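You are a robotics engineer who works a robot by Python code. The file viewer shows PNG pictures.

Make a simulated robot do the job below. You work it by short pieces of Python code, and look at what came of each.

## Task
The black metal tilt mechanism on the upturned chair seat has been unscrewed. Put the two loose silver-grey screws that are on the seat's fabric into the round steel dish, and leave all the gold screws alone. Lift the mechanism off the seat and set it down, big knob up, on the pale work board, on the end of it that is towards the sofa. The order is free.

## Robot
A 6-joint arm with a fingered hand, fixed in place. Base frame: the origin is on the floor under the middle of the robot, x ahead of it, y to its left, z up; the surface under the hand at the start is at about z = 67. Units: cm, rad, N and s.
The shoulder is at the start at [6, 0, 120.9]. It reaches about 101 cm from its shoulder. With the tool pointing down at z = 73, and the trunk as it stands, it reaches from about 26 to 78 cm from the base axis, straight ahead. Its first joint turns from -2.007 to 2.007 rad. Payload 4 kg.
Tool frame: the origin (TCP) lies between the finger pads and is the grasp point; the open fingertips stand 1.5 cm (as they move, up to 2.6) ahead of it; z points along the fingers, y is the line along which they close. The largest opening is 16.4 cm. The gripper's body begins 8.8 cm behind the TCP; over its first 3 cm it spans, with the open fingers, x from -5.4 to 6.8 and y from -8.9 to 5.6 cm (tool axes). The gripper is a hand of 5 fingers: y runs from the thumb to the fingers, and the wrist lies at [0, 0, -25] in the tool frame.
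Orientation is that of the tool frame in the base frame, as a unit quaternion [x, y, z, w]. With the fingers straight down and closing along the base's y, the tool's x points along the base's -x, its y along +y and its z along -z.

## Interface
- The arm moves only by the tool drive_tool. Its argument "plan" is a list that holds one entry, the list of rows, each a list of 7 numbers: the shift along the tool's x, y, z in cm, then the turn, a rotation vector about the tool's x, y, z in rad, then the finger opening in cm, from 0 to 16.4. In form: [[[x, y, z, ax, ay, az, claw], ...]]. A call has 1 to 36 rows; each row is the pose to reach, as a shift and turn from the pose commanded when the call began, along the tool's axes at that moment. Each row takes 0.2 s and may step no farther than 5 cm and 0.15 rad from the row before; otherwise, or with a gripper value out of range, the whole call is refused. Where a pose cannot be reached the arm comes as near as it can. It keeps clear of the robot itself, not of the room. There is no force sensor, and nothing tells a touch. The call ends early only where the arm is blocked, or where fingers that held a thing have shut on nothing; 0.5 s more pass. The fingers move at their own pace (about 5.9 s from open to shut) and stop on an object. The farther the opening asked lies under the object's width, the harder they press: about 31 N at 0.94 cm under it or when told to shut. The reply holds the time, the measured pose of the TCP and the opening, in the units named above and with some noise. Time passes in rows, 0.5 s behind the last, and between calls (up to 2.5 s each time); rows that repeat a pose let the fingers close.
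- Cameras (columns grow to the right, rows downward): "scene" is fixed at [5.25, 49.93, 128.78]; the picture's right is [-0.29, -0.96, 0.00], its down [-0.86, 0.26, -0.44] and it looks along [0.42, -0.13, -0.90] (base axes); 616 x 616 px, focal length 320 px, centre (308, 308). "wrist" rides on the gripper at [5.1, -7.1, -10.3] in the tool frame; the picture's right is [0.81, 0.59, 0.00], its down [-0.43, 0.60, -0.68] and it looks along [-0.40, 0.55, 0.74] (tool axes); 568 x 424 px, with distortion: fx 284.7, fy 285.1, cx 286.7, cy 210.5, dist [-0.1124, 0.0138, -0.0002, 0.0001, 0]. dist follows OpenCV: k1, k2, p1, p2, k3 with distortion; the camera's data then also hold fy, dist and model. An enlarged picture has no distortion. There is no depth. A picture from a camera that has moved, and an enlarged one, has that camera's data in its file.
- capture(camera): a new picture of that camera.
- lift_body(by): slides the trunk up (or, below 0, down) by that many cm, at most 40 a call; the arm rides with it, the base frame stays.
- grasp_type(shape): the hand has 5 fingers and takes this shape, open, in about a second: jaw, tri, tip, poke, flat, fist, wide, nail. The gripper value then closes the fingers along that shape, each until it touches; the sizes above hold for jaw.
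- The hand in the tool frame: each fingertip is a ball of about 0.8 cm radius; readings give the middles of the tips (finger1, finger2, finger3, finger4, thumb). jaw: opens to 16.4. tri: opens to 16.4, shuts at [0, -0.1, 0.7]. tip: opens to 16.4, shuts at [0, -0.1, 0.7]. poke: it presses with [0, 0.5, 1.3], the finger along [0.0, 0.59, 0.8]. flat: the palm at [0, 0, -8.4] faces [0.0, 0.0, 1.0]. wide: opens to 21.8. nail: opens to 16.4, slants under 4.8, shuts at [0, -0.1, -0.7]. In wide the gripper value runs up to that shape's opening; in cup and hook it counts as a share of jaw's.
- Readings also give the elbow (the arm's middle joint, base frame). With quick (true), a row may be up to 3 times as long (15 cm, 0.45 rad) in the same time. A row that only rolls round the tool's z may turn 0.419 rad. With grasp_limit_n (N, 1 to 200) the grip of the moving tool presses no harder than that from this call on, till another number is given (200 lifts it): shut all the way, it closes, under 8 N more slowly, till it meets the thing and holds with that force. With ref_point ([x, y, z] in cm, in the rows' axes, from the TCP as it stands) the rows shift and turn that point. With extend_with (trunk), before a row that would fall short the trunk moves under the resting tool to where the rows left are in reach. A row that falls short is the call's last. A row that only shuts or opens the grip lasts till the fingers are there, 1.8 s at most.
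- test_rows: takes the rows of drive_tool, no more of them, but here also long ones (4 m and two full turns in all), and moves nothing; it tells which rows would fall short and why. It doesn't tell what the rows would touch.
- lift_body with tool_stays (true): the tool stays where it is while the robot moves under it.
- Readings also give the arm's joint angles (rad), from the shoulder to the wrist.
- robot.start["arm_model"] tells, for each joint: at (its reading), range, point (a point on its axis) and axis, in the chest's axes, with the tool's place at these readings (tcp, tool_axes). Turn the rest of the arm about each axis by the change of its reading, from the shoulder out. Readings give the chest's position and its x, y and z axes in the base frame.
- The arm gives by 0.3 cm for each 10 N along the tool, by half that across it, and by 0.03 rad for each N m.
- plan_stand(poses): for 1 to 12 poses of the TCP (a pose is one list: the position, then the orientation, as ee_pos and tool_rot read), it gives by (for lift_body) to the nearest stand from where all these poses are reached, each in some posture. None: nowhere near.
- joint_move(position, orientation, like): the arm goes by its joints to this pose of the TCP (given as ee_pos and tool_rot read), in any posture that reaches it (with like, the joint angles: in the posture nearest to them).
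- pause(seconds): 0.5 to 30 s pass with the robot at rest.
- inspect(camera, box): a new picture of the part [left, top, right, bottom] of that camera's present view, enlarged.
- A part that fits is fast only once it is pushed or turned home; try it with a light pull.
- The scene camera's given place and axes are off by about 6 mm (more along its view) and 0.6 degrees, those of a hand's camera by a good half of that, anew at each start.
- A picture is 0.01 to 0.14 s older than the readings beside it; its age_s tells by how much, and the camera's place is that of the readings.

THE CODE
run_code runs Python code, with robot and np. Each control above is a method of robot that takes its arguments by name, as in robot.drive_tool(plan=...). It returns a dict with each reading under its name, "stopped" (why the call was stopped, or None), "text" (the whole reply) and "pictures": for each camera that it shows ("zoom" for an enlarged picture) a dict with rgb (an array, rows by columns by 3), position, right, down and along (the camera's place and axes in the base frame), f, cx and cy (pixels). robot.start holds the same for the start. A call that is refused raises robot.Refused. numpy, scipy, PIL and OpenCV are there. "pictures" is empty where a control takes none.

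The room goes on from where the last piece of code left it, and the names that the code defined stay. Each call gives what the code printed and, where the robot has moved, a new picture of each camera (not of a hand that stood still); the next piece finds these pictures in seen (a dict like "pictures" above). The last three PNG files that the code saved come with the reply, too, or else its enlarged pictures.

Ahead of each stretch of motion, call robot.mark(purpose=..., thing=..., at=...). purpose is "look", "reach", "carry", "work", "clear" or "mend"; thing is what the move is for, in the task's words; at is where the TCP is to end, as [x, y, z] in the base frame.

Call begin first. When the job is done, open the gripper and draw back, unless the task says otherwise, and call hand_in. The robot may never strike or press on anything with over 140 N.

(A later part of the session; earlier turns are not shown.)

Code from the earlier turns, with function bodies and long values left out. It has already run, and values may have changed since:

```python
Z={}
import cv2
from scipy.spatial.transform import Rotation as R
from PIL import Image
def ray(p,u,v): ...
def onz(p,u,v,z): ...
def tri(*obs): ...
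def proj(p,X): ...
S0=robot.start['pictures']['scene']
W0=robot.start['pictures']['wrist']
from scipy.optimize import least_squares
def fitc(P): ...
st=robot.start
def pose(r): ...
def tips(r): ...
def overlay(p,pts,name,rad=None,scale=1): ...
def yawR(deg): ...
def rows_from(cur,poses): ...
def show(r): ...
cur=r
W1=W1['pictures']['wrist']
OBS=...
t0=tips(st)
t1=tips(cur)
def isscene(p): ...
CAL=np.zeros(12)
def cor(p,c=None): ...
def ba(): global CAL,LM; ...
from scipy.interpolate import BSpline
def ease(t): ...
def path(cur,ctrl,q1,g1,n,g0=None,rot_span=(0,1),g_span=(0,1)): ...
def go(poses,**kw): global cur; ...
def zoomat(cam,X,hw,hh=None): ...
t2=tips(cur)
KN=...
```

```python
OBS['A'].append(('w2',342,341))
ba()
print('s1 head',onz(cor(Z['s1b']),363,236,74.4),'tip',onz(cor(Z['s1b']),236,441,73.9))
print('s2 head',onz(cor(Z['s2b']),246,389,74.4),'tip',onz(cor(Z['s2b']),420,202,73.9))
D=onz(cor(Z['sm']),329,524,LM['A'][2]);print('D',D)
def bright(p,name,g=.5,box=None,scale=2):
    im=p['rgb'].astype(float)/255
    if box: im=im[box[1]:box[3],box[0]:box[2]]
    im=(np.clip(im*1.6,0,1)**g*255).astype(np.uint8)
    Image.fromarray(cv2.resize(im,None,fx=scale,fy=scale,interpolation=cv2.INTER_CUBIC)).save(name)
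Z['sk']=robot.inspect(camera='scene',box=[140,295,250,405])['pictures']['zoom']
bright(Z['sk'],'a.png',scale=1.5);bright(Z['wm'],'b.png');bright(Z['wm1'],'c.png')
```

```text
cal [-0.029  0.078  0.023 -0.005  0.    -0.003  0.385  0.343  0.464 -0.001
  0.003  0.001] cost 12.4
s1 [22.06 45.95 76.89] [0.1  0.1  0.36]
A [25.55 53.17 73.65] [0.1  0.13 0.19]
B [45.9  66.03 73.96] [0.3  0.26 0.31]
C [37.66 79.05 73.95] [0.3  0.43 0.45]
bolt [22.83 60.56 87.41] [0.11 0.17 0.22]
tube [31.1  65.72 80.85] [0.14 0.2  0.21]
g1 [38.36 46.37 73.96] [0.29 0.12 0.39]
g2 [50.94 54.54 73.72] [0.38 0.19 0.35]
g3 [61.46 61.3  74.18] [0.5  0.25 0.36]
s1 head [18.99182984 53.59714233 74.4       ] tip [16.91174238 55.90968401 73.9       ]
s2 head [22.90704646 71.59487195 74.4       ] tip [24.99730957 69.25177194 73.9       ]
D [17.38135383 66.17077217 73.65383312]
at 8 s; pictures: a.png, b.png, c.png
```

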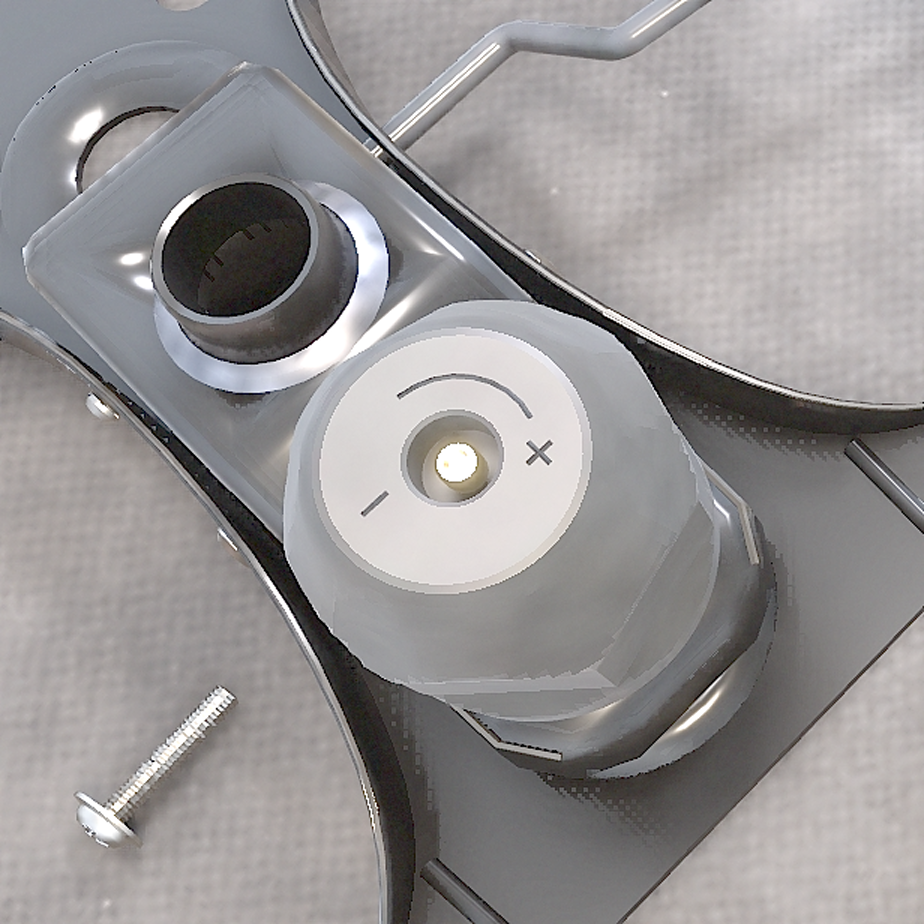

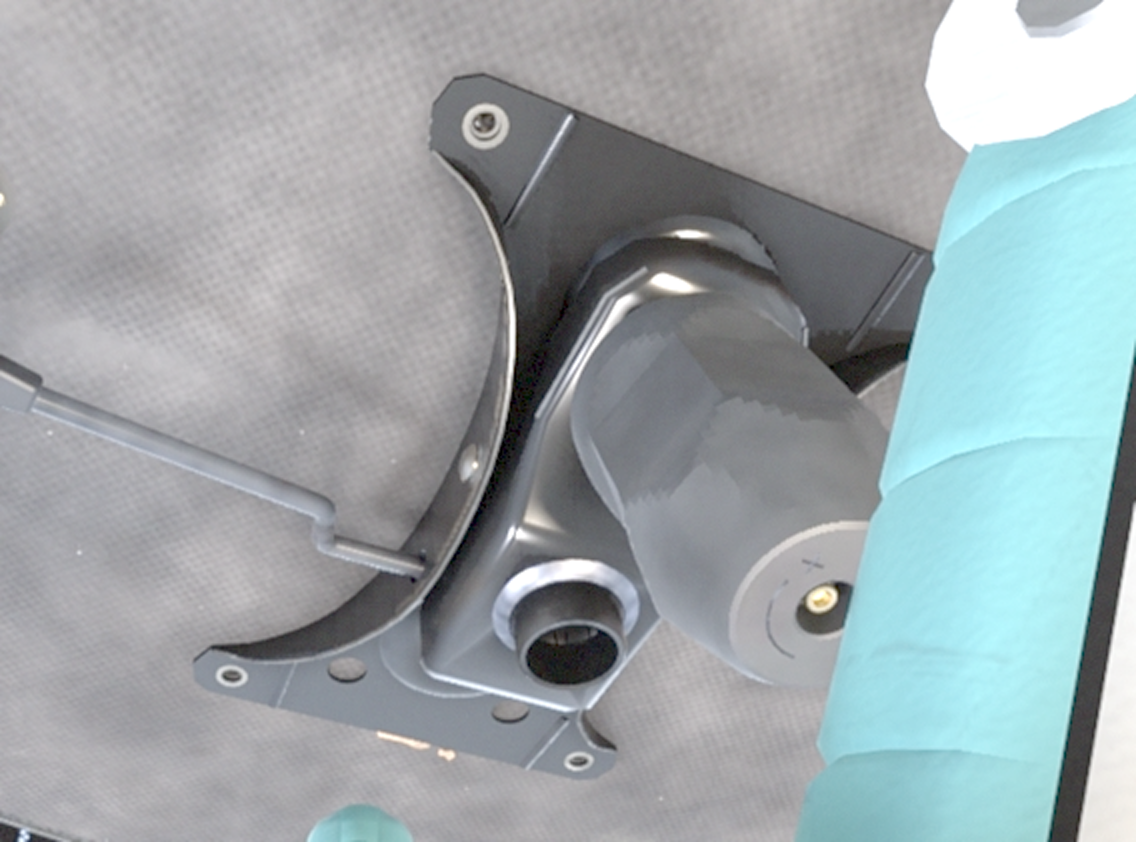

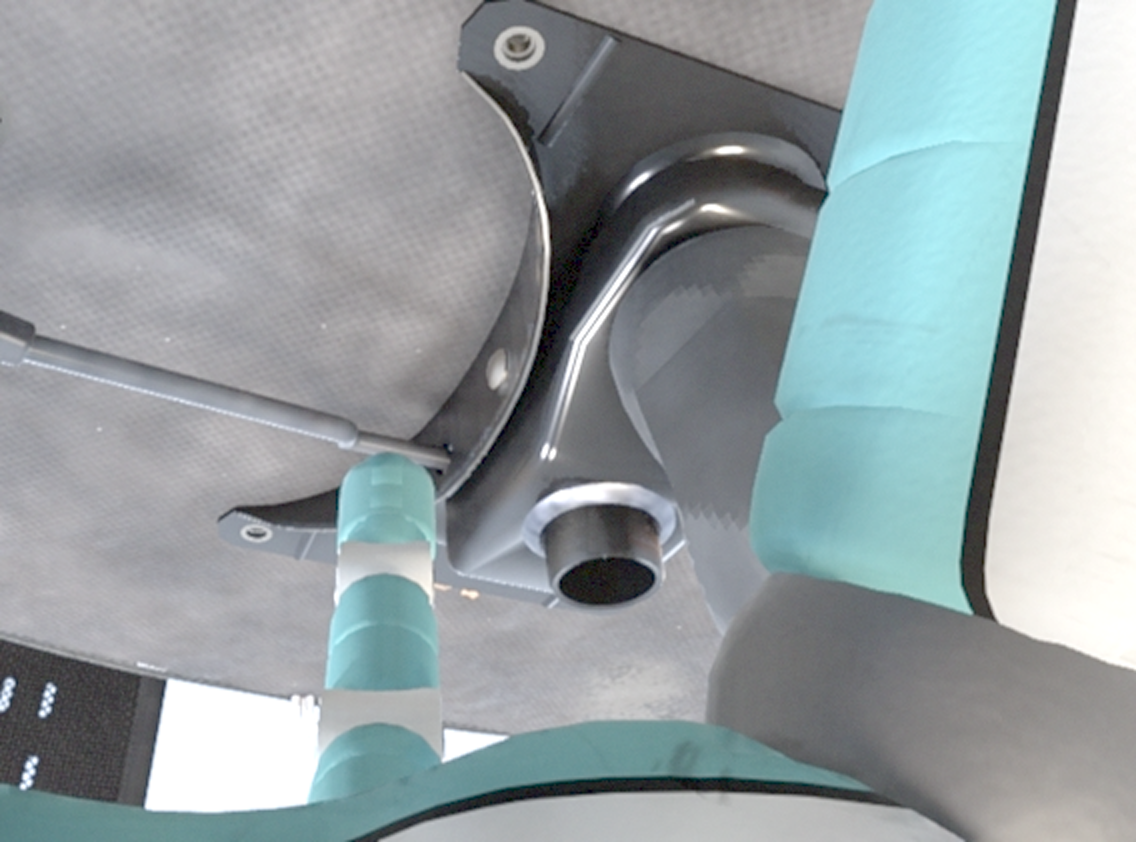

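```python
mO=(LM['A']+D)/2;mO[2]=73.5
ax=(LM['B']+LM['C'])/2-mO;ax[2]=0;ax/=np.linalg.norm(ax);ay=np.cross([0,0,1],ax);MM=np.array([ax,ay,[0,0,1]])
def tom(X): return (MM@(np.array(X)-mO)).round(2)
def frm(x): return mO+MM.T@np.array(x,float)
print('axis deg',np.degrees(np.arctan2(ax[1],ax[0])),mO)
for n in ('A','B','C','bolt','tube'):print(n,tom(LM[n]))
sk,wm,wm1=cor(Z['sk']),cor(Z['wm']),cor(Z['wm1'])
def T(*o):
    x,e=tri(*o);return tom(x),e
print('plus',T((sk,539/1.5,452/1.5),(wm,813/2,563/2)))
print('arc ends',T((sk,531/1.5,417/1.5),(wm,786/2,581/2)),T((sk,399/1.5,396/1.5),(wm,793/2,657/2)))
print('housing corners',T((sk,245/1.5,64/1.5),(wm,427/2,668/2)),T((sk,25/1.5,252/1.5),(wm,585/2,708/2)))
print('rivet',T((sk,533/1.5,256/1.5),(wm,470/2,462/2),(wm1,499/2,369/2)))
print('lever handle start',T((cor(Z['sm2']),444,84),(wm1,28/2,347/2),(cor(Z['wl']),231,186)))
print('lever tip',[tom(onz(cor(Z['wl']),148,152,z)) for z in (79,80,81)])
def ring(c,axis,r):
    axis=np.array(axis,float)/np.linalg.norm(axis);e2=np.array([0,1.,0]);e1=np.cross(e2,axis)
    return [frm(np.array(c)+r*(np.cos(a)*e1+np.sin(a)*e2)) for a in np.linspace(0,2*np.pi,40)]
def drawl(p,lines,name,scale=1.5,g=.5):
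    im=(np.clip(p['rgb']/255*1.5,0,1)**g*255).astype(np.uint8);im=cv2.resize(im,None,fx=scale,fy=scale,interpolation=cv2.INTER_CUBIC)
    for L in lines:
        cv2.polylines(im,[np.array([proj(p,X)*scale for X in L]).round().astype(np.int32)],False,(255,0,0),1)
    Image.fromarray(im).save(name)
tl=np.radians(13);ka=np.array([-np.sin(tl),0,np.cos(tl)]);kt=np.array([1.6,0,14.1])
L=[ring(kt-ka*d,ka,r) for d,r in [(0,2.2),(2,2.95),(5.5,3.1),(8,3.1)]]
drawl(sk,L,'a.png');drawl(wm,L,'b.png');drawl(wm1,L,'c.png')
```

```text
axis deg 32.358734829715985 [21.46566863 59.6712205  73.5       ]
A [-0.03 -7.68  0.15]
B [24.05 -7.71  0.46]
C [24.05  7.71  0.45]
bolt [ 1.62  0.02 13.91]
tube [11.37 -0.05  7.35]
plus (array([ 0.65, -0.91, 14.14]), [0.02, 0.02])
arc ends (array([ 1.17, -1.22, 14.25]), [0.01, 0.01]) (array([ 2.82, -0.05, 14.62]), [0.02, 0.02])
housing corners (array([16.06, -2.79,  5.05]), [0.06, 0.06]) (array([15.59,  2.81,  5.53]), [0.14, 0.14])
rivet (array([ 9.56, -4.03,  2.21]), [0.24, 0.15, 0.1])
lever handle start (array([  8.68, -16.96,   6.11]), [0.04, 0.06, 0.07])
lever tip [array([  8.71, -21.11,   5.5 ]), array([  7.92, -20.89,   6.5 ]), array([  7.14, -20.67,   7.5 ])]
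at 8 s; pictures: a.png, b.png, c.png
```

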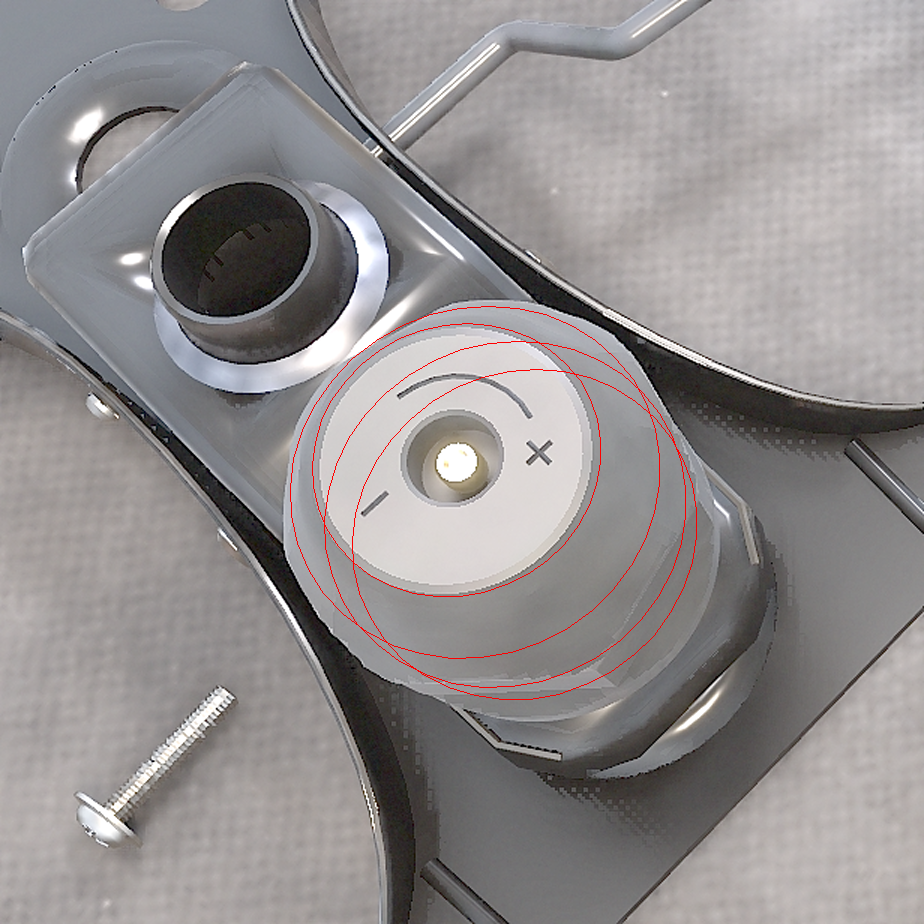

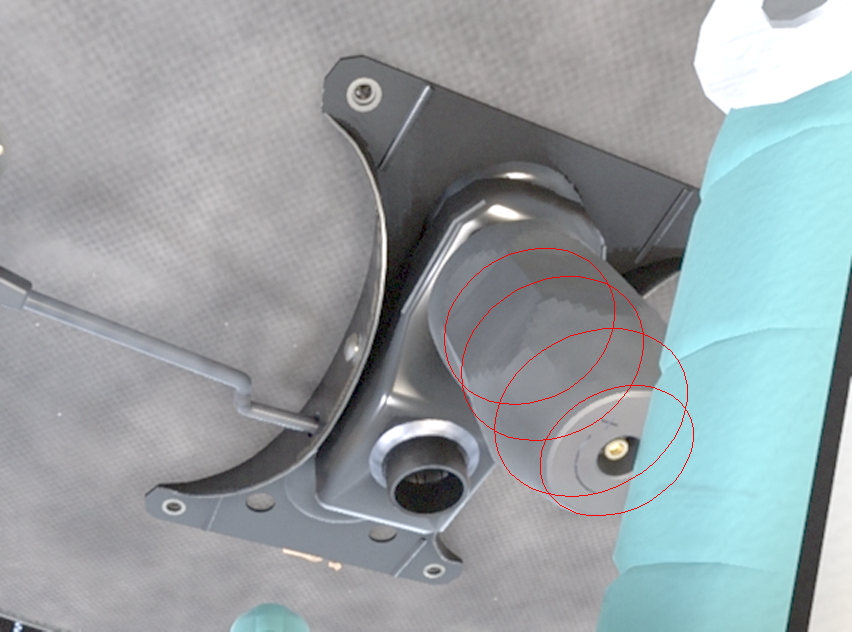

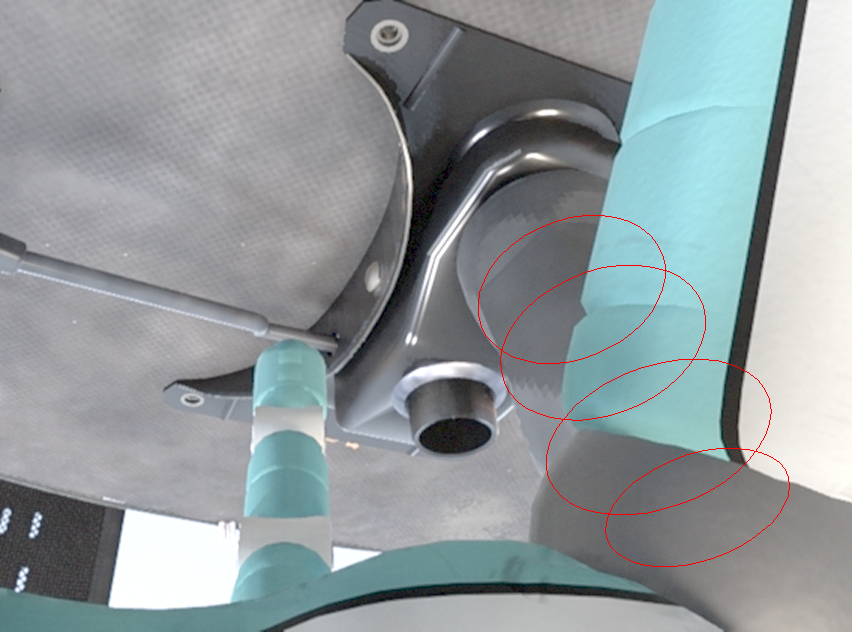

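```python
cS=cor(S0)
for z in (66,67,68,69):
    a=onz(cS,546.5,178.5,z);b=onz(cS,40,615,z);d=(b-a)/np.linalg.norm(b-a);n=np.array([d[1],-d[0],0])
    print(z,a.round(1),'near edge wrist',[round(float((onz(cor(Z['wb']),u,v,z)-a)@n),2) for u,v in [(380,82),(567,222)]],
      'far scene',[round(float((onz(cS,u,v,z)-a)@n),2) for u,v in [(423.5,102.5),(325,163)]],
      'far wrist',[round(float((onz(cor(Z['wa']),u,v,z)-a)@n),2) for u,v in [(420,176),(446,184)]])
zb=67.3
bO=onz(cS,546.5,178.5,zb);b=onz(cS,356,338,zb);bd=(b-bO)/np.linalg.norm(b-bO);bn=np.array([bd[1],-bd[0],0])
dish=onz(cor(Z['sd']),283,323,zb+.2);print('dish',dish,(dish-bO)@bd,(dish-bO)@bn,'corner2',(onz(cS,423.5,102.5,zb)-bO)@bd)
sm=cor(Z['sm'])
outl=[tom(onz(sm,u,v,73.7)) for u,v in [(324,556),(305,548),(298,528),(573,308),(570,290),(552,278),(272,39),(291,44),(298,60),(26,236),(32,256),(50,262)]]
print(np.array(outl)[:,:2])
half=[(-1.4,0),(-1.4,8.3),(-.7,9),(1,9),(3,6.3),(6,4.8),(10,4.3),(14,4.4),(18,5.2),(21,6.8),(23,9),(24.8,9),(25.5,8.3),(25.5,0)]
poly=np.array(half+[(x,-y) for x,y in half[::-1]]);poly=np.vstack([np.linspace(poly[i],poly[i+1],5) for i in range(len(poly)-1)])
lever=np.linspace([13,-4],[8.5,-21.3],10)
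for th in range(-70,30,10):
    Rm=R.from_euler('z',th,degrees=True).as_matrix()[:2,:2];best=None
    for s in np.arange(8,28,.5):
        for t in np.arange(8,28,.5):
            c=(bO+bd*s+bn*t)[:2];P=c+(poly-[12,0])@Rm.T;Lv=c+(lever-[12,0])@Rm.T
            m=min(((P-bO[:2])@bd[:2]).min(),((P-bO[:2])@bn[:2]).min(),np.linalg.norm(P-dish[:2],axis=1).min()-7.6)
            if best is None or m>best[0]:best=(round(m,2),s,t,c.round(1),round(min(((Lv-bO[:2])@bd[:2]).min(),((Lv-bO[:2])@bn[:2]).min()),1))
    print(th,best)
tl=np.radians(12);ka=MM.T@np.array([-np.sin(tl),0,np.cos(tl)]);kt=frm([1.55,0,14.35])
qG=R.from_rotvec(-ay*np.radians(30))*yawR(32.36-90)
print('tool axes',qG.as_matrix().T.round(2))
pG=kt-ka*6.0-qG.apply([0,0,.7]);print('pG',pG)
def handpts(p,q,g):
    P=[];r=g/2+.8
    for a in np.radians([-18,54,126,198,-90]):
        e=np.array([np.cos(a),np.sin(a),0])
        K=[e*4.7+[0,0,-8.4],e*(5+.4*r)+[0,0,-4],e*r+[0,0,.7]]
        P+=list(np.linspace(K[0],K[1],5))+list(np.linspace(K[1],K[2],6))
    return p+q.apply(np.array(P))
def knobclr(P):
    d=(kt-P)@ka;rr=np.linalg.norm((kt-P)-np.outer(d,ka),axis=1)
    return (np.hypot(np.maximum(rr-3.3,0),np.maximum(-d,0))-.95).min()
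PA=path(cur,[[21.5,46.5,90],pG+ka*13+[0,-2,0],pG+ka*6,pG],qG,11,28,rot_span=(.1,.7),g_span=(.05,.6))
print([round(float(knobclr(handpts(*a))),1) for a in PA]);print([round(float(handpts(*a)[:,2].min()),1) for a in PA])
print(robot.test_rows(plan=[rows_from(cur,PA)])['text'])
```

```text
66 [ 53.5 -32.3  66. ] near edge wrist [0.3, 0.3] far scene [43.69, 43.65] far wrist [44.6, 44.48]
67 [ 52.7 -31.   67. ] near edge wrist [0.42, 0.42] far scene [43.0, 42.95] far wrist [43.6, 43.48]
68 [ 51.9 -29.7  68. ] near edge wrist [0.54, 0.54] far scene [42.3, 42.26] far wrist [42.6, 42.48]
69 [ 51.2 -28.4  69. ] near edge wrist [0.66, 0.67] far scene [41.6, 41.56] far wrist [41.6, 41.49]
dish [66.93566258  7.14839842 67.5       ] 28.89204107560463 28.281068608979965 corner2 0.05993258176479521
[[-0.98  8.83]
 [ 0.03  9.2 ]
 [ 1.04  8.82]
 [-1.32 -8.62]
 [-0.46 -9.26]
 [ 0.8  -9.11]
 [25.28 -8.9 ]
 [24.09 -9.45]
 [22.84 -8.98]
 [25.27  8.8 ]
 [23.95  9.27]
 [22.86  8.81]]
-70 (np.float64(3.06), np.float64(27.5), np.float64(13.0), array([53.5, -0.2]), np.float64(-8.1))
-60 (np.float64(3.11), np.float64(25.0), np.float64(13.5), array([54.9, -2.3]), np.float64(-8.1))
-50 (np.float64(2.54), np.float64(22.5), np.float64(15.0), array([57.3, -4. ]), np.float64(-6.4))
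-40 (np.float64(2.37), np.float64(20.0), np.float64(16.5), array([59.7, -5.7]), np.float64(-4.1))
-30 (np.float64(2.71), np.float64(18.5), np.float64(17.5), array([61.2, -6.7]), np.float64(-1.7))
-20 (np.float64(2.66), np.float64(18.0), np.float64(18.5), array([62.3, -6.7]), np.float64(1.3))
-10 (np.float64(2.71), np.float64(17.5), np.float64(18.5), array([62.5, -7.2]), np.float64(1.7))
0 (np.float64(2.65), np.float64(16.0), np.float64(20.5), array([64.9, -7.8]), np.float64(-2.2))
10 (np.float64(2.77), np.float64(14.5), np.float64(25.0), array([69.6, -7.4]), np.float64(-5.4))
20 (np.float64(3.48), np.float64(13.5), np.float64(27.0), array([71.9, -7.5]), np.float64(-7.6))
tool axes [[-0.54  0.84 -0.  ]
 [ 0.73  0.46  0.5 ]
 [ 0.42  0.27 -0.87]]
pG [23.53307998 60.98115195 82.58733218]
[6.4, 6.3, 6.1, 6.0, 6.0, 5.9, 5.3, 5.0, 4.7, 4.2, 3.5, 3.5, 4.2, 5.2, 5.1, 4.8, 4.3, 3.1, 2.2, 1.8, 1.8, 1.7, 1.8, 1.8, 1.7, 1.7, 1.5, 1.4]
[76.8, 77.1, 77.7, 78.6, 79.5, 80.6, 81.8, 83.0, 84.3, 85.7, 87.0, 88.2, 89.2, 89.9, 90.3, 90.4, 89.9, 88.6, 87.0, 85.5, 84.1, 82.8, 81.7, 80.7, 79.9, 79.3, 79.0, 78.8]
every row is in reach
fingertips at the last pose, as now bent (base frame): [[21.8, 63.1, 81.6], [24.7, 63.7, 83.2], [26.5, 60.9, 83.2], [24.7, 58.5, 81.6], [21.9, 60.0, 80.7]]
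at 8 s; pictures: scene, wrist
```

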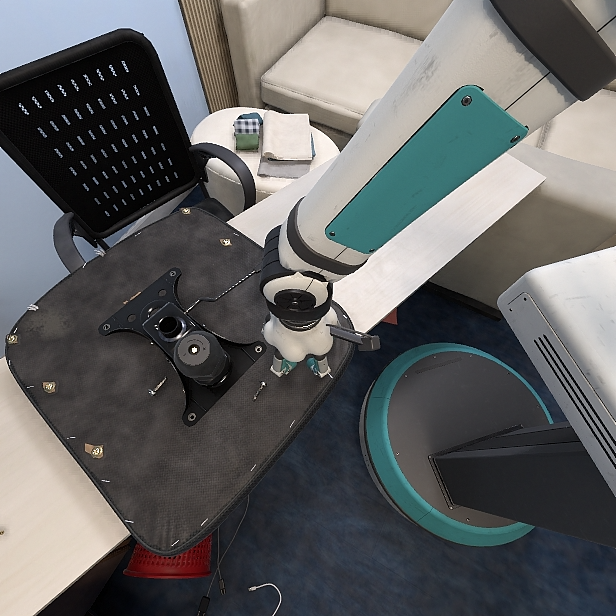

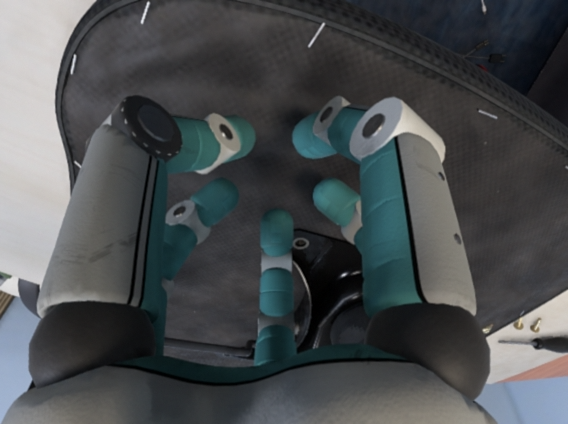

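```python
robot.mark(purpose='reach',thing='black tilt mechanism',at=[float(a) for a in pG])
go(PA)
Z['wg']=robot.capture(camera='wrist')['pictures']['wrist']
Z['sg']=robot.inspect(camera='scene',box=[90,240,320,470])['pictures']['zoom']
kam=MM@ka
L=[ring(np.array([1.55,0,14.35])-kam*d,kam,r) for d,r in [(0,2.15),(2.5,3.15),(6,3.25),(9.5,3.25)]]
drawl(cor(Z['wg']),L,'a.png',scale=2);bright(Z['sg'],'b.png',g=.8,scale=1)
```

```text
stopped None t 13.8 pos [23.68, 61.12, 82.71] rot [0.466, 0.846, 0.228, 0.125] grip 10.97 
 tips [[5.99, -1.86, 0.74], [3.68, 5.13, 0.68], [-3.74, 5.08, 0.72], [-5.98, -1.93, 0.7], [-0.05, -6.29, 0.71]] 
 joints [-1.442, 0.744, 0.0, 1.742, -0.956, 0.49, 1.702] chest [0.05, 0.44, 110.73]
at 14 s; pictures: scene, wrist, a.png, b.png
```

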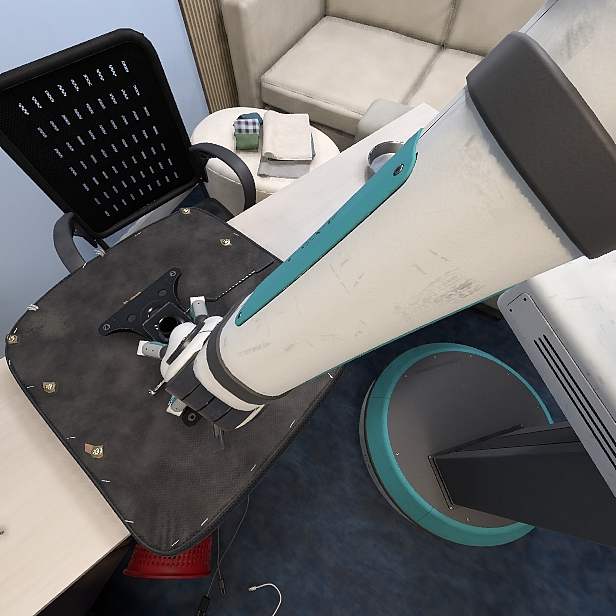

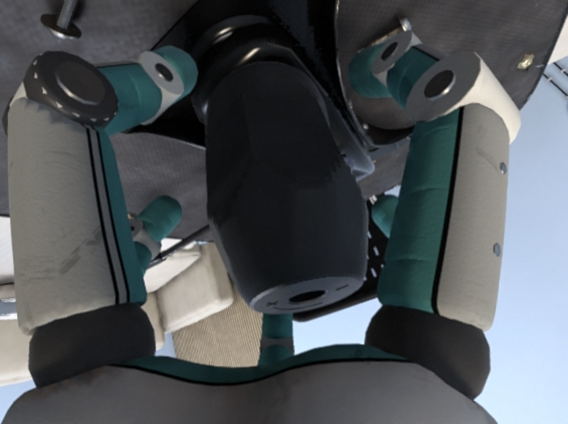

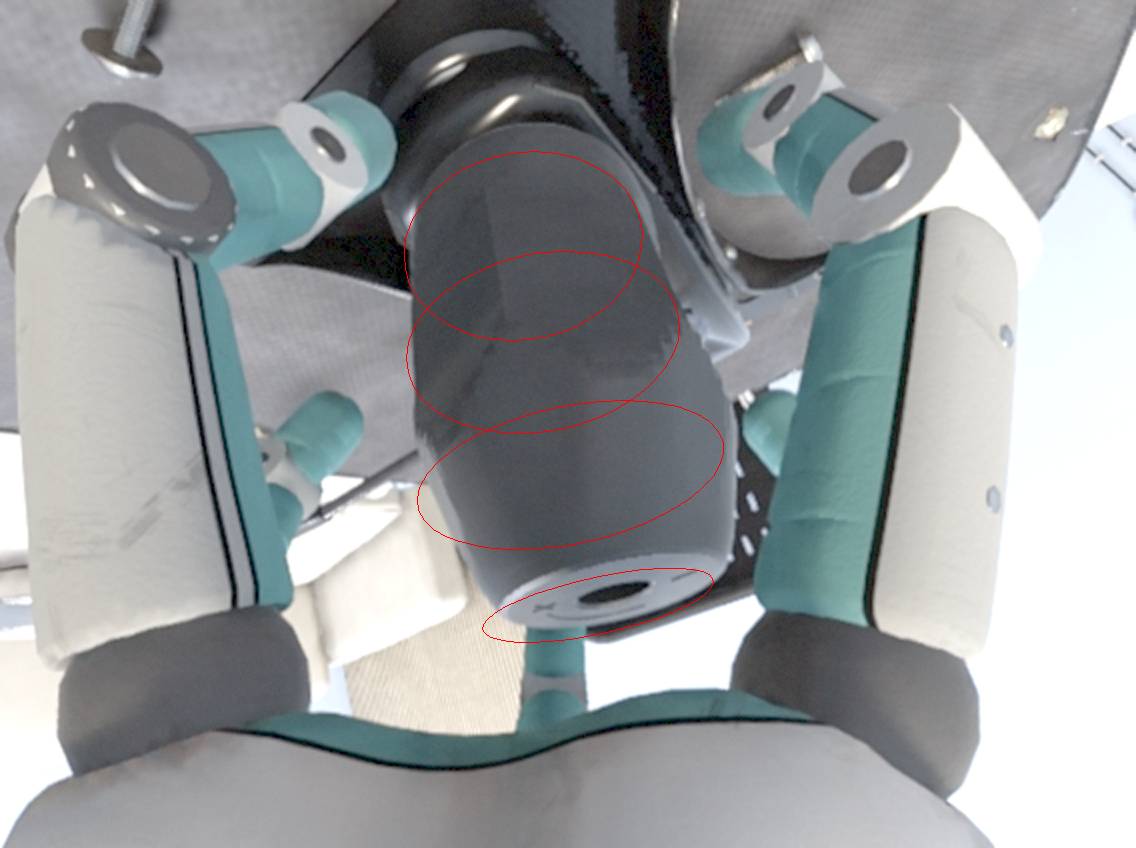

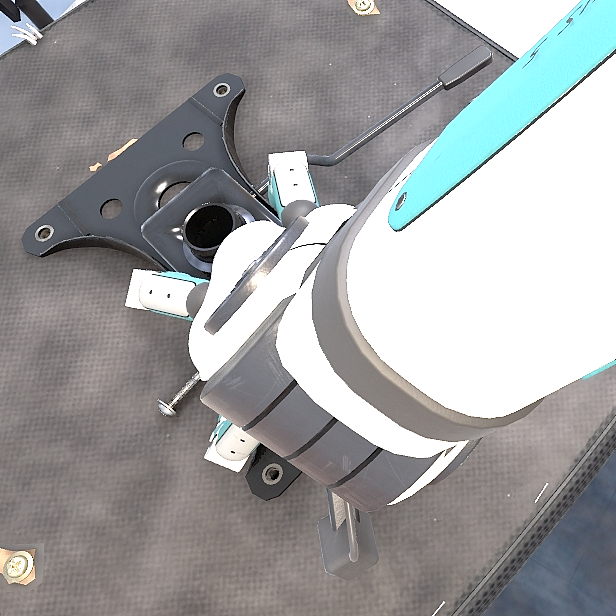

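```python
Z['wk']=robot.inspect(camera='wrist',box=[235,240,385,352])['pictures']['zoom']
Z['ws1']=robot.inspect(camera='wrist',box=[20,0,120,75])['pictures']['zoom']
Z['ws2']=robot.inspect(camera='wrist',box=[345,0,445,75])['pictures']['zoom']
OBS['plus']=[('sk',539/1.5,452/1.5),('wm',813/2,563/2),('wg',545/2,607/2)]
OBS['g4']=[('sm2',17,567),('wg',1050/2,125/2)]
OBS['s1h']=[('s1b',363,236),('wg',122/2,52/2)]
ba()
p,q=pose(cur)
pg2=pG+np.array([0,0.1,-.2])
go([(p+(pg2-p)*.5,qG,10.4),(pg2,qG,9.8),(pg2,qG,4.0),(pg2,qG,4.0)])
rG=cur
```

```text
cal [-1.724  0.52   1.928  0.003  0.042  0.014  0.341  0.622 -1.136  0.008
  0.007  0.009] cost 508.3
s1 [21.47 45.34 77.7 ] [0.09 0.09 0.33]
A [24.83 52.23 75.11] [0.09 0.11 0.17]
B [43.51 63.45 76.61] [0.25 0.2  0.26]
C [35.23 74.45 78.1 ] [0.24 0.31 0.35]
bolt [22.19 59.31 89.14] [0.1  0.14 0.19]
tube [29.99 63.75 82.83] [0.12 0.16 0.17]
g1 [37.24 45.42 75.49] [0.26 0.1  0.35]
g2 [48.42 52.81 76.11] [0.33 0.15 0.3 ]
g3 [57.62 58.75 76.91] [0.41 0.2  0.31]
plus [22.18 59.11 88.17] [0.09 0.06 0.08]
g4 [17.66 73.34 82.47] [0.15 0.22 0.16]
s1h [19.24 52.51 71.97] [0.17 0.13 0.35]
stopped None t 16.8 pos [23.58, 61.12, 82.27] rot [0.464, 0.848, 0.224, 0.122] grip 5.94 
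 tips [[3.64, -1.12, 0.56], [2.37, 3.18, 0.64], [-2.1, 2.96, 0.65], [-3.22, -1.06, 0.61], [-0.05, -3.64, 0.55]] 
 joints [-1.44, 0.749, 0.0, 1.74, -0.948, 0.483, 1.689] chest [0.07, 0.49, 110.72]
at 17 s; pictures: scene, wrist, 057_zoom.png, 058_zoom.png, 059_zoom.png
```

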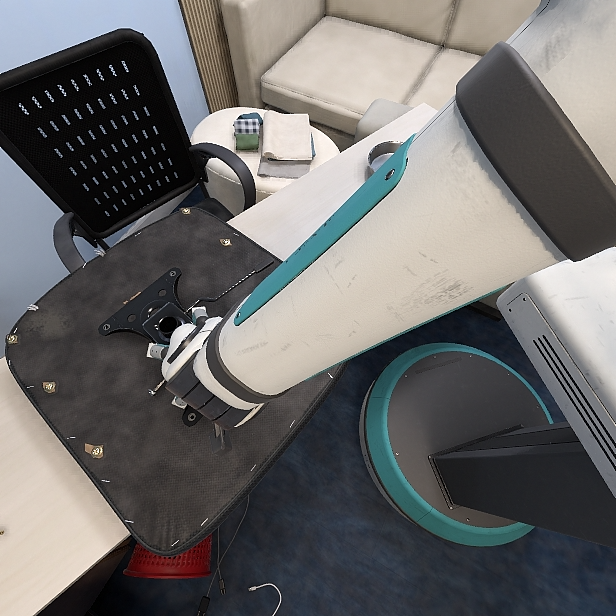

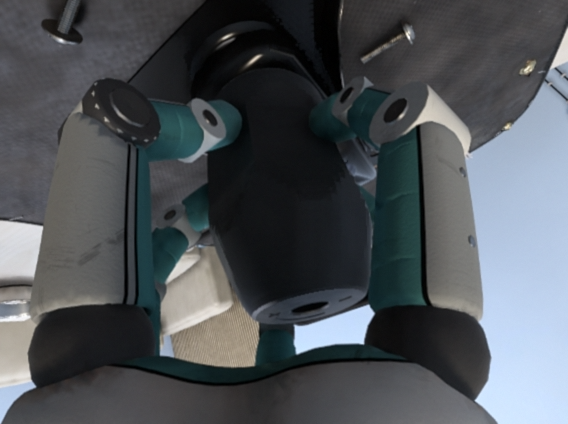

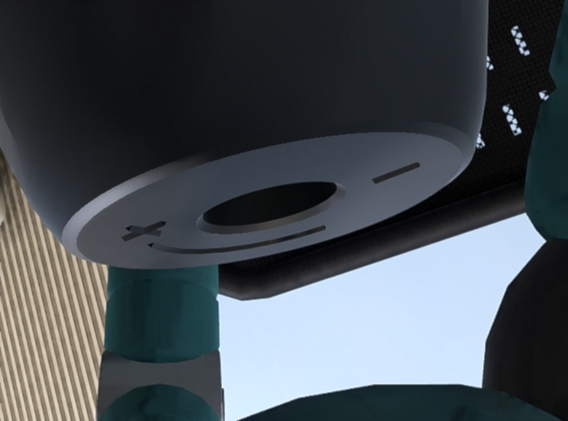

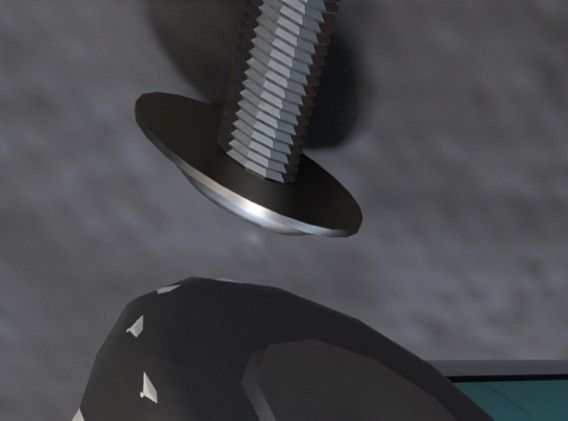

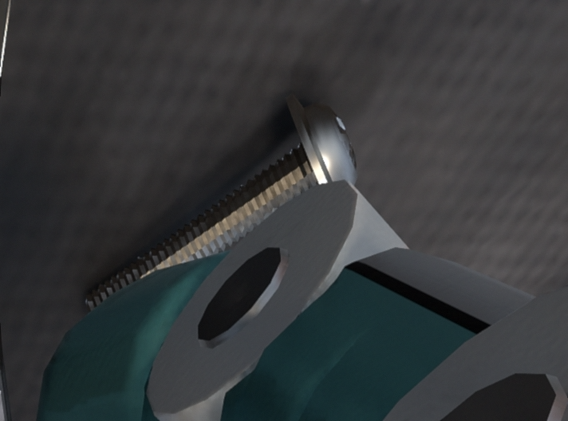

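```python
OBS['g4']=[('S0',50,387),('wg',1050/2,125/2)]
OBS['s1h']=[('s1b',363,236),('ws1',249,165)]
OBS['plus'][2]=('wk',143,231)
CAL=np.zeros(12);ba()
Z['wg2']=robot.capture(camera='wrist')['pictures']['wrist']
Z['ws2b']=robot.inspect(camera='wrist',box=[340,5,440,80])['pictures']['zoom']
Z['sg2']=robot.inspect(camera='scene',box=[90,240,320,470])['pictures']['zoom']
Z['wdish']=robot.inspect(camera='wrist',box=[0,250,120,340])['pictures']['zoom']
```

```text
cal [ 0.02   0.068 -0.149 -0.005 -0.001 -0.004  0.361  0.321  0.501 -0.003
  0.003  0.002] cost 14.5
s1 [22.1 46.  76.8] [0.09 0.1  0.36]
A [25.6  53.24 73.59] [0.1  0.12 0.18]
B [46.04 66.18 73.87] [0.28 0.24 0.29]
C [37.78 79.3  73.82] [0.29 0.38 0.42]
bolt [22.87 60.67 87.33] [0.11 0.16 0.21]
tube [31.18 65.85 80.78] [0.14 0.19 0.19]
g1 [38.44 46.43 73.89] [0.29 0.11 0.38]
g2 [51.1  54.63 73.62] [0.37 0.17 0.33]
g3 [61.68 61.43 74.08] [0.47 0.23 0.35]
plus [22.57 59.49 87.48] [0.09 0.06 0.08]
g4 [29.05 88.84 73.7 ] [0.28 0.4  0.28]
s1h [19.06 53.69 74.1 ] [0.15 0.12 0.31]
at 17 s; pictures: 063_zoom.png, 064_zoom.png, 065_zoom.png
```

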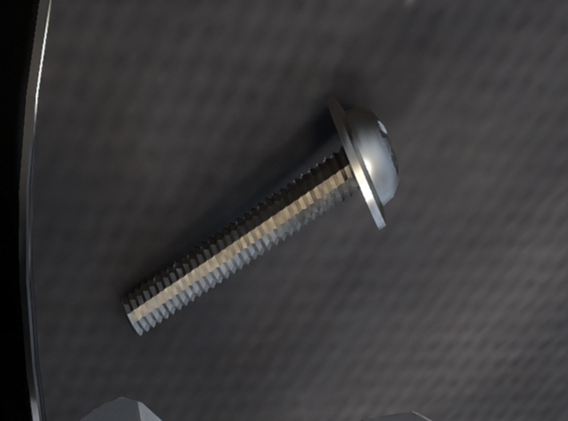

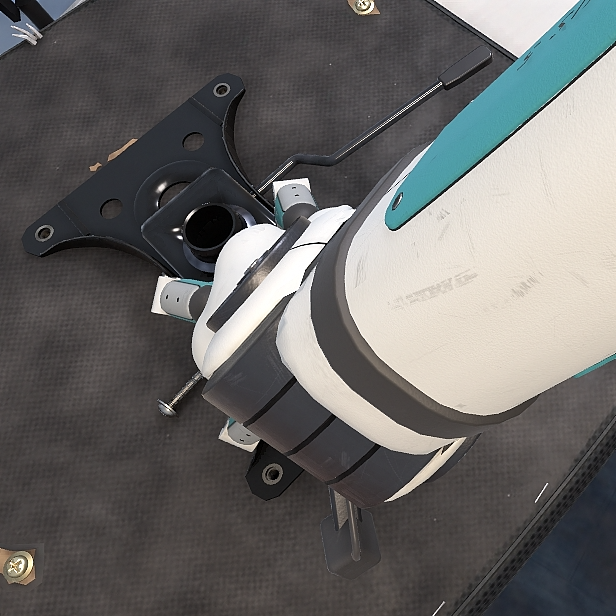

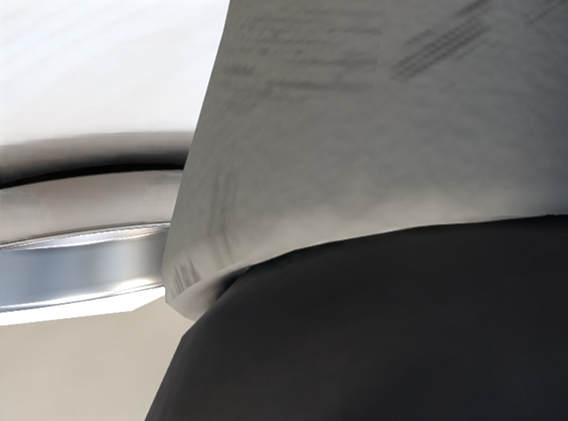

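```python
OBS['s2h']=[('s2b',246,389),('ws2b',358,163)]
OBS['s2t']=[('s2b',420,202),('ws2b',131,318)]
ba()
robot.mark(purpose='carry',thing='black tilt mechanism',at=[53.5,-4.2,76.2])
p,q=pose(cur)
go(path(cur,[p+[0,0,6]],q,4.0,8,g0=4.0))
Z['wl1']=robot.capture(camera='wrist')['pictures']['wrist']
Z['sl1']=robot.inspect(camera='scene',box=[60,220,290,450])['pictures']['zoom']
```

```text
cal [ 0.006  0.075 -0.137 -0.005 -0.001 -0.004  0.363  0.323  0.493 -0.003
  0.003  0.002] cost 14.6
s1 [22.09 45.99 76.82] [0.09 0.1  0.36]
A [25.59 53.23 73.6 ] [0.09 0.11 0.17]
B [46.03 66.16 73.89] [0.28 0.23 0.29]
C [37.77 79.27 73.85] [0.28 0.36 0.41]
bolt [22.87 60.66 87.34] [0.1  0.16 0.2 ]
tube [31.17 65.83 80.79] [0.13 0.18 0.18]
g1 [38.43 46.42 73.89] [0.28 0.11 0.38]
g2 [51.08 54.62 73.63] [0.36 0.17 0.33]
g3 [61.66 61.42 74.08] [0.47 0.23 0.34]
plus [22.56 59.49 87.48] [0.09 0.06 0.08]
g4 [29.03 88.8  73.73] [0.26 0.37 0.27]
s1h [19.07 53.68 74.08] [0.15 0.12 0.3 ]
s2h [22.99 71.82 74.12] [0.23 0.25 0.32]
s2t [25.11 69.46 73.58] [0.26 0.2  0.32]
stopped None t 19.0 pos [23.43, 60.91, 88.26] rot [0.466, 0.847, 0.224, 0.12] grip 6.01 
 tips [[3.64, -1.12, 0.56], [2.34, 3.19, 0.77], [-2.1, 2.85, 0.77], [-2.99, -1.11, 0.65], [-0.05, -3.64, 0.55]] 
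 joints [-1.442, 0.623, 0.0, 1.765, -0.808, 0.55, 1.538] chest [0.01, 0.5, 110.76]
at 19 s; pictures: scene, wrist, 068_zoom.png
```

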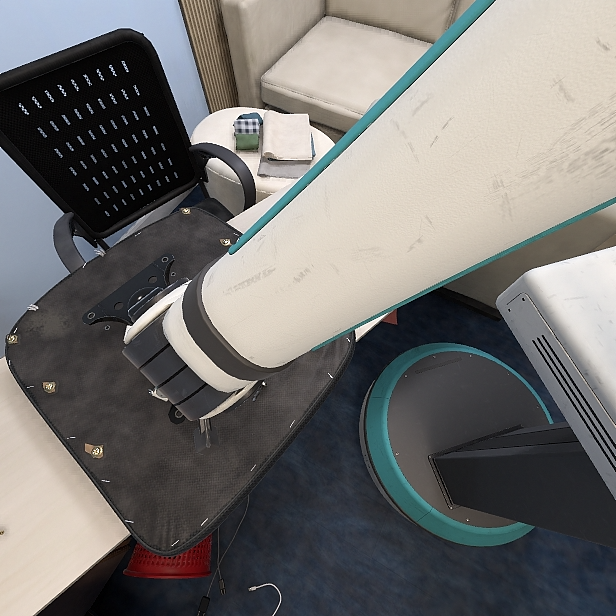

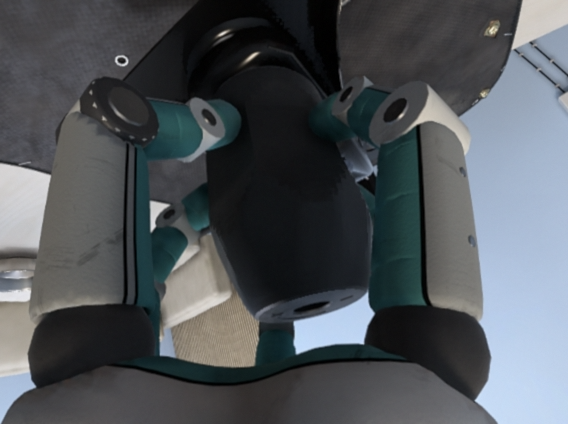

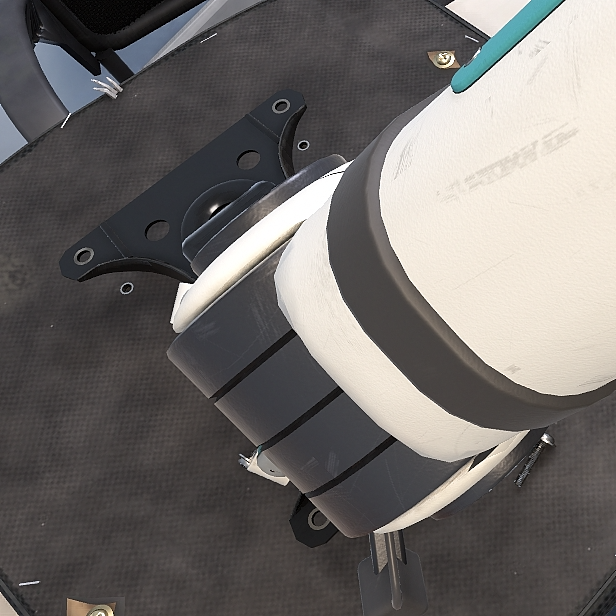

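```python
zf=73.3
sm=cor(Z['sm']);H0={k:onz(sm,u,v,zf+.35) for k,(u,v) in dict(A=(546,304),B=(268,60),C=(52,233),D=(329,524)).items()}
mO=(H0['A']+H0['D'])/2;mO[2]=zf
ax=(H0['B']+H0['C'])/2-mO;ax[2]=0;ax/=np.linalg.norm(ax);ay=np.cross([0,0,1],ax);MM=np.array([ax,ay,[0,0,1]])
HM={k:tom(v) for k,v in H0.items()};print(HM,mO,np.degrees(np.arctan2(ax[1],ax[0])))
pg,qg=pose(rG);Rm0=R.from_matrix(MM.T);gm=tom(pg+qg.apply([0,0,.7]))
def mechpose(r,obs):
    p,q=pose(r);c=p+q.apply([0,0,.7]);R0=q*qg.inv()*Rm0
    def f(x):
        Rr=R0*R.from_rotvec(x[3:]);res=list(x[:3]/.15)+list(x[3:]/.1)
        for pic,k,u,v in obs:
            o,d=ray(cor(pic),u,v);res+=list(np.cross(d,c+x[:3]+Rr.apply(HM[k]-gm)-o)/.08)
        return res
    s=least_squares(f,np.zeros(6));x=s.x;Rr=R0*R.from_rotvec(x[3:]);O=c+x[:3]-Rr.apply(gm)
    print('slip',x.round(3),'cost',round(s.cost,1),'ypr',Rr.as_euler('ZYX',degrees=True).round(1),{k:(O+Rr.apply(v)).round(1) for k,v in HM.items()})
    return O,Rr
O,Rr=mechpose(cur,[(Z['sl1'],'B',282,106),(Z['sl1'],'C',84,257),(Z['sl1'],'D',318,520)])
cS=cor(S0);zb=67.0
bO=onz(cS,546.5,178.5,zb);b=onz(cS,356,338,zb);bd=(b-bO)/np.linalg.norm(b-bO);bn=np.array([bd[1],-bd[0],0])
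dish=onz(cor(Z['sd']),283,323,zb+.2);print('dish',dish,bO)
cT=bO+bd*18+bn*18.5;RT=R.from_euler('z',-17,degrees=True);OT=cT-RT.apply([12,0,0])
p,q=pose(cur);dR=RT*Rr.inv();pT=OT+dR.apply(p-O);qT=dR*q;print(cT,pT)
PC=path(cur,[p+[1.5,-1,5],[46,40,93.5],[pT[0],pT[1]+3,91],pT+[0,0,5]],qT,4.0,28,g0=4.0,rot_span=(.05,.85))
full=np.c_[np.vstack([poly,lever]),np.r_[np.zeros(len(poly)),np.linspace(2,5,10)]]
for a in PC[::2]:
    P=a[0]+(a[1]*q.inv()).apply(O+Rr.apply(full)-p);print(a[0].round(1),P[:,2].min().round(1),'t max',((P-bO)@bn).max().round(1))
print(robot.test_rows(plan=[rows_from(cur,PC+[(pT,qT,4)])])['text'])
```

```text
{'A': array([-0.04, -7.77,  0.35]), 'B': array([24.34, -7.77,  0.35]), 'C': array([24.44,  7.77,  0.35]), 'D': array([0.04, 7.77, 0.35])} [21.49360224 59.69834084 73.3       ] 32.511000218390315
slip [-0.113  0.116  0.038 -0.001  0.034 -0.011] cost 1.3 ypr [31.7  2.   0.2] {'A': array([25. , 52.9, 79.8]), 'B': array([45.7, 65.7, 78.9]), 'C': array([37.7, 79. , 78.9]), 'D': array([16.9, 66.1, 79.8])}
dish [67.33787308  6.93763025 67.2       ] [ 52.7718554  -31.03481269  67.        ]
[62.5751716 -7.1571036 67.       ] [53.50459987 -4.47149924 75.92097643]
[23.5 60.8 88.5] 78.8 t max 33.3
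[24.6 60.  90.3] 80.6 t max 33.9
[27.4 57.5 92.1] 82.4 t max 35.2
[31.6 53.6 93.1] 83.5 t max 37.0
[36.7 48.7 93.4] 83.9 t max 40.3
[41.5 42.5 93.3] 83.9 t max 42.9
[45.3 35.  93.1] 83.7 t max 43.7
[48.1 26.8 92.7] 83.5 t max 43.0
[49.9 18.6 92.2] 83.1 t max 41.1
[51.2 10.9 91.2] 82.2 t max 38.9
[52.4  4.2 89.3] 80.4 t max 36.9
[53.1 -0.7 86.5] 77.5 t max 35.3
[53.4 -3.5 83.3] 74.4 t max 34.5
[53.5 -4.4 81.2] 72.3 t max 34.2
every row is in reach
fingertips at the last pose, as now bent (base frame): [[53.8, -0.9, 75.1], [57.0, -3.1, 77.3], [55.4, -7.3, 77.1], [51.9, -7.3, 75.0], [50.6, -3.7, 73.7]]
at 19 s; pictures: scene, wrist
```

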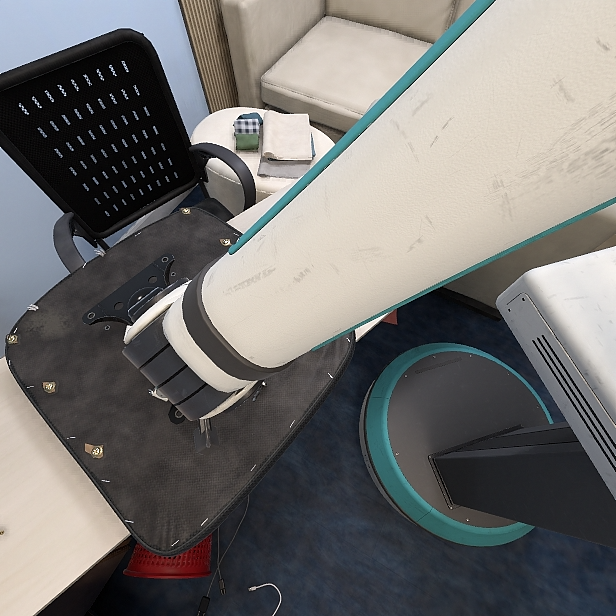

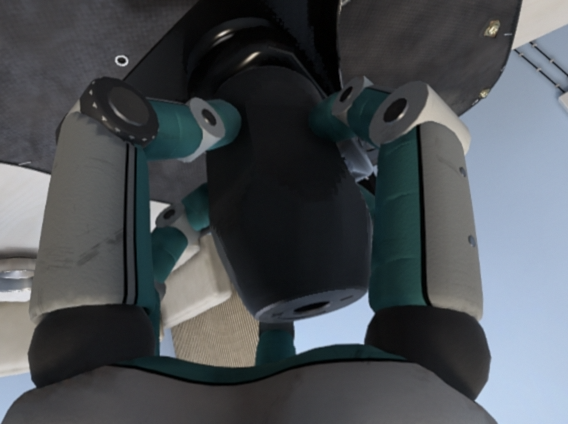

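```python
AM=st['arm_model']
def fk(j,r):
    p=np.array(AM['tcp'],float);Q=R.from_matrix(np.array(AM['tool_axes']).T)
    for i in range(6,-1,-1):
        a=np.array(AM['axis'][i]);
        if not a.any():continue
        Ri=R.from_rotvec(a/np.linalg.norm(a)*(j[i]-AM['at'][i]));o=np.array(AM['point'][i]);p=o+Ri.apply(p-o);Q=Ri*Q
    C=R.from_matrix(np.array(r['chest axes']).T)
    return np.array(r['chest position'])+C.apply(p),C*Q
def iks(r,poses):
    j=np.array(r['joint angles'],float);out=[]
    for p,q,g in poses:
        j0=j.copy()
        def f(x):
            a,b=fk(x,r);return np.r_[a-p,30*(b*q.inv()).as_rotvec(),.01*(x-j0)]
        j=least_squares(f,j).x;out.append(j)
    return np.array(out)
print(iks(cur,PC+[(pT,qT,4)]).round(2))
```

```text
[[-1.44  0.63 -0.    1.76 -0.8   0.55  1.52]
 [-1.43  0.61  0.    1.76 -0.78  0.55  1.5 ]
 [-1.42  0.58  0.    1.78 -0.77  0.56  1.48]
 [-1.4   0.55 -0.    1.8  -0.76  0.57  1.47]
 [-1.36  0.52 -0.    1.83 -0.76  0.57  1.46]
 [-1.33  0.48 -0.    1.87 -0.77  0.56  1.47]
 [-1.28  0.45 -0.    1.9  -0.77  0.56  1.47]
 [-1.23  0.43 -0.    1.94 -0.79  0.55  1.48]
 [-1.17  0.41 -0.    1.97 -0.81  0.53  1.49]
 [-1.1   0.38 -0.    2.01 -0.83  0.52  1.5 ]
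 [-1.04  0.35 -0.    2.06 -0.86  0.5   1.52]
 [-0.97  0.33 -0.    2.11 -0.89  0.48  1.55]
 [-0.89  0.3  -0.    2.16 -0.93  0.46  1.57]
 [-0.82  0.27 -0.    2.21 -0.97  0.44  1.6 ]
 [-0.74  0.24 -0.    2.26 -1.02  0.41  1.63]
 [-0.65  0.21 -0.    2.3  -1.07  0.39  1.66]
 [-0.56  0.19 -0.    2.34 -1.12  0.36  1.68]
 [-0.47  0.18 -0.    2.38 -1.19  0.33  1.71]
 [-0.38  0.18 -0.    2.4  -1.28  0.29  1.76]
 [-0.29  0.2  -0.    2.41 -1.4   0.26  1.84]
 [-0.21  0.23 -0.    2.41 -1.58  0.23  1.98]
 [-0.14  0.27 -0.    2.41 -1.81  0.21  2.17]
 [-0.08  0.32 -0.    2.41 -2.08  0.21  2.4 ]
 [-0.03  0.37 -0.    2.4  -2.32  0.22  2.61]
 [ 0.    0.42 -0.    2.39 -2.5   0.24  2.76]
 [ 0.02  0.46 -0.    2.38 -2.6   0.26  2.85]
 [ 0.03  0.48 -0.    2.37 -2.65  0.28  2.89]
 [ 0.03  0.49 -0.    2.37 -2.67  0.29  2.91]
 [ 0.03  0.65  0.    2.32 -2.8   0.39  3.04]]
at 19 s; pictures: none, as the robot has not moved
```

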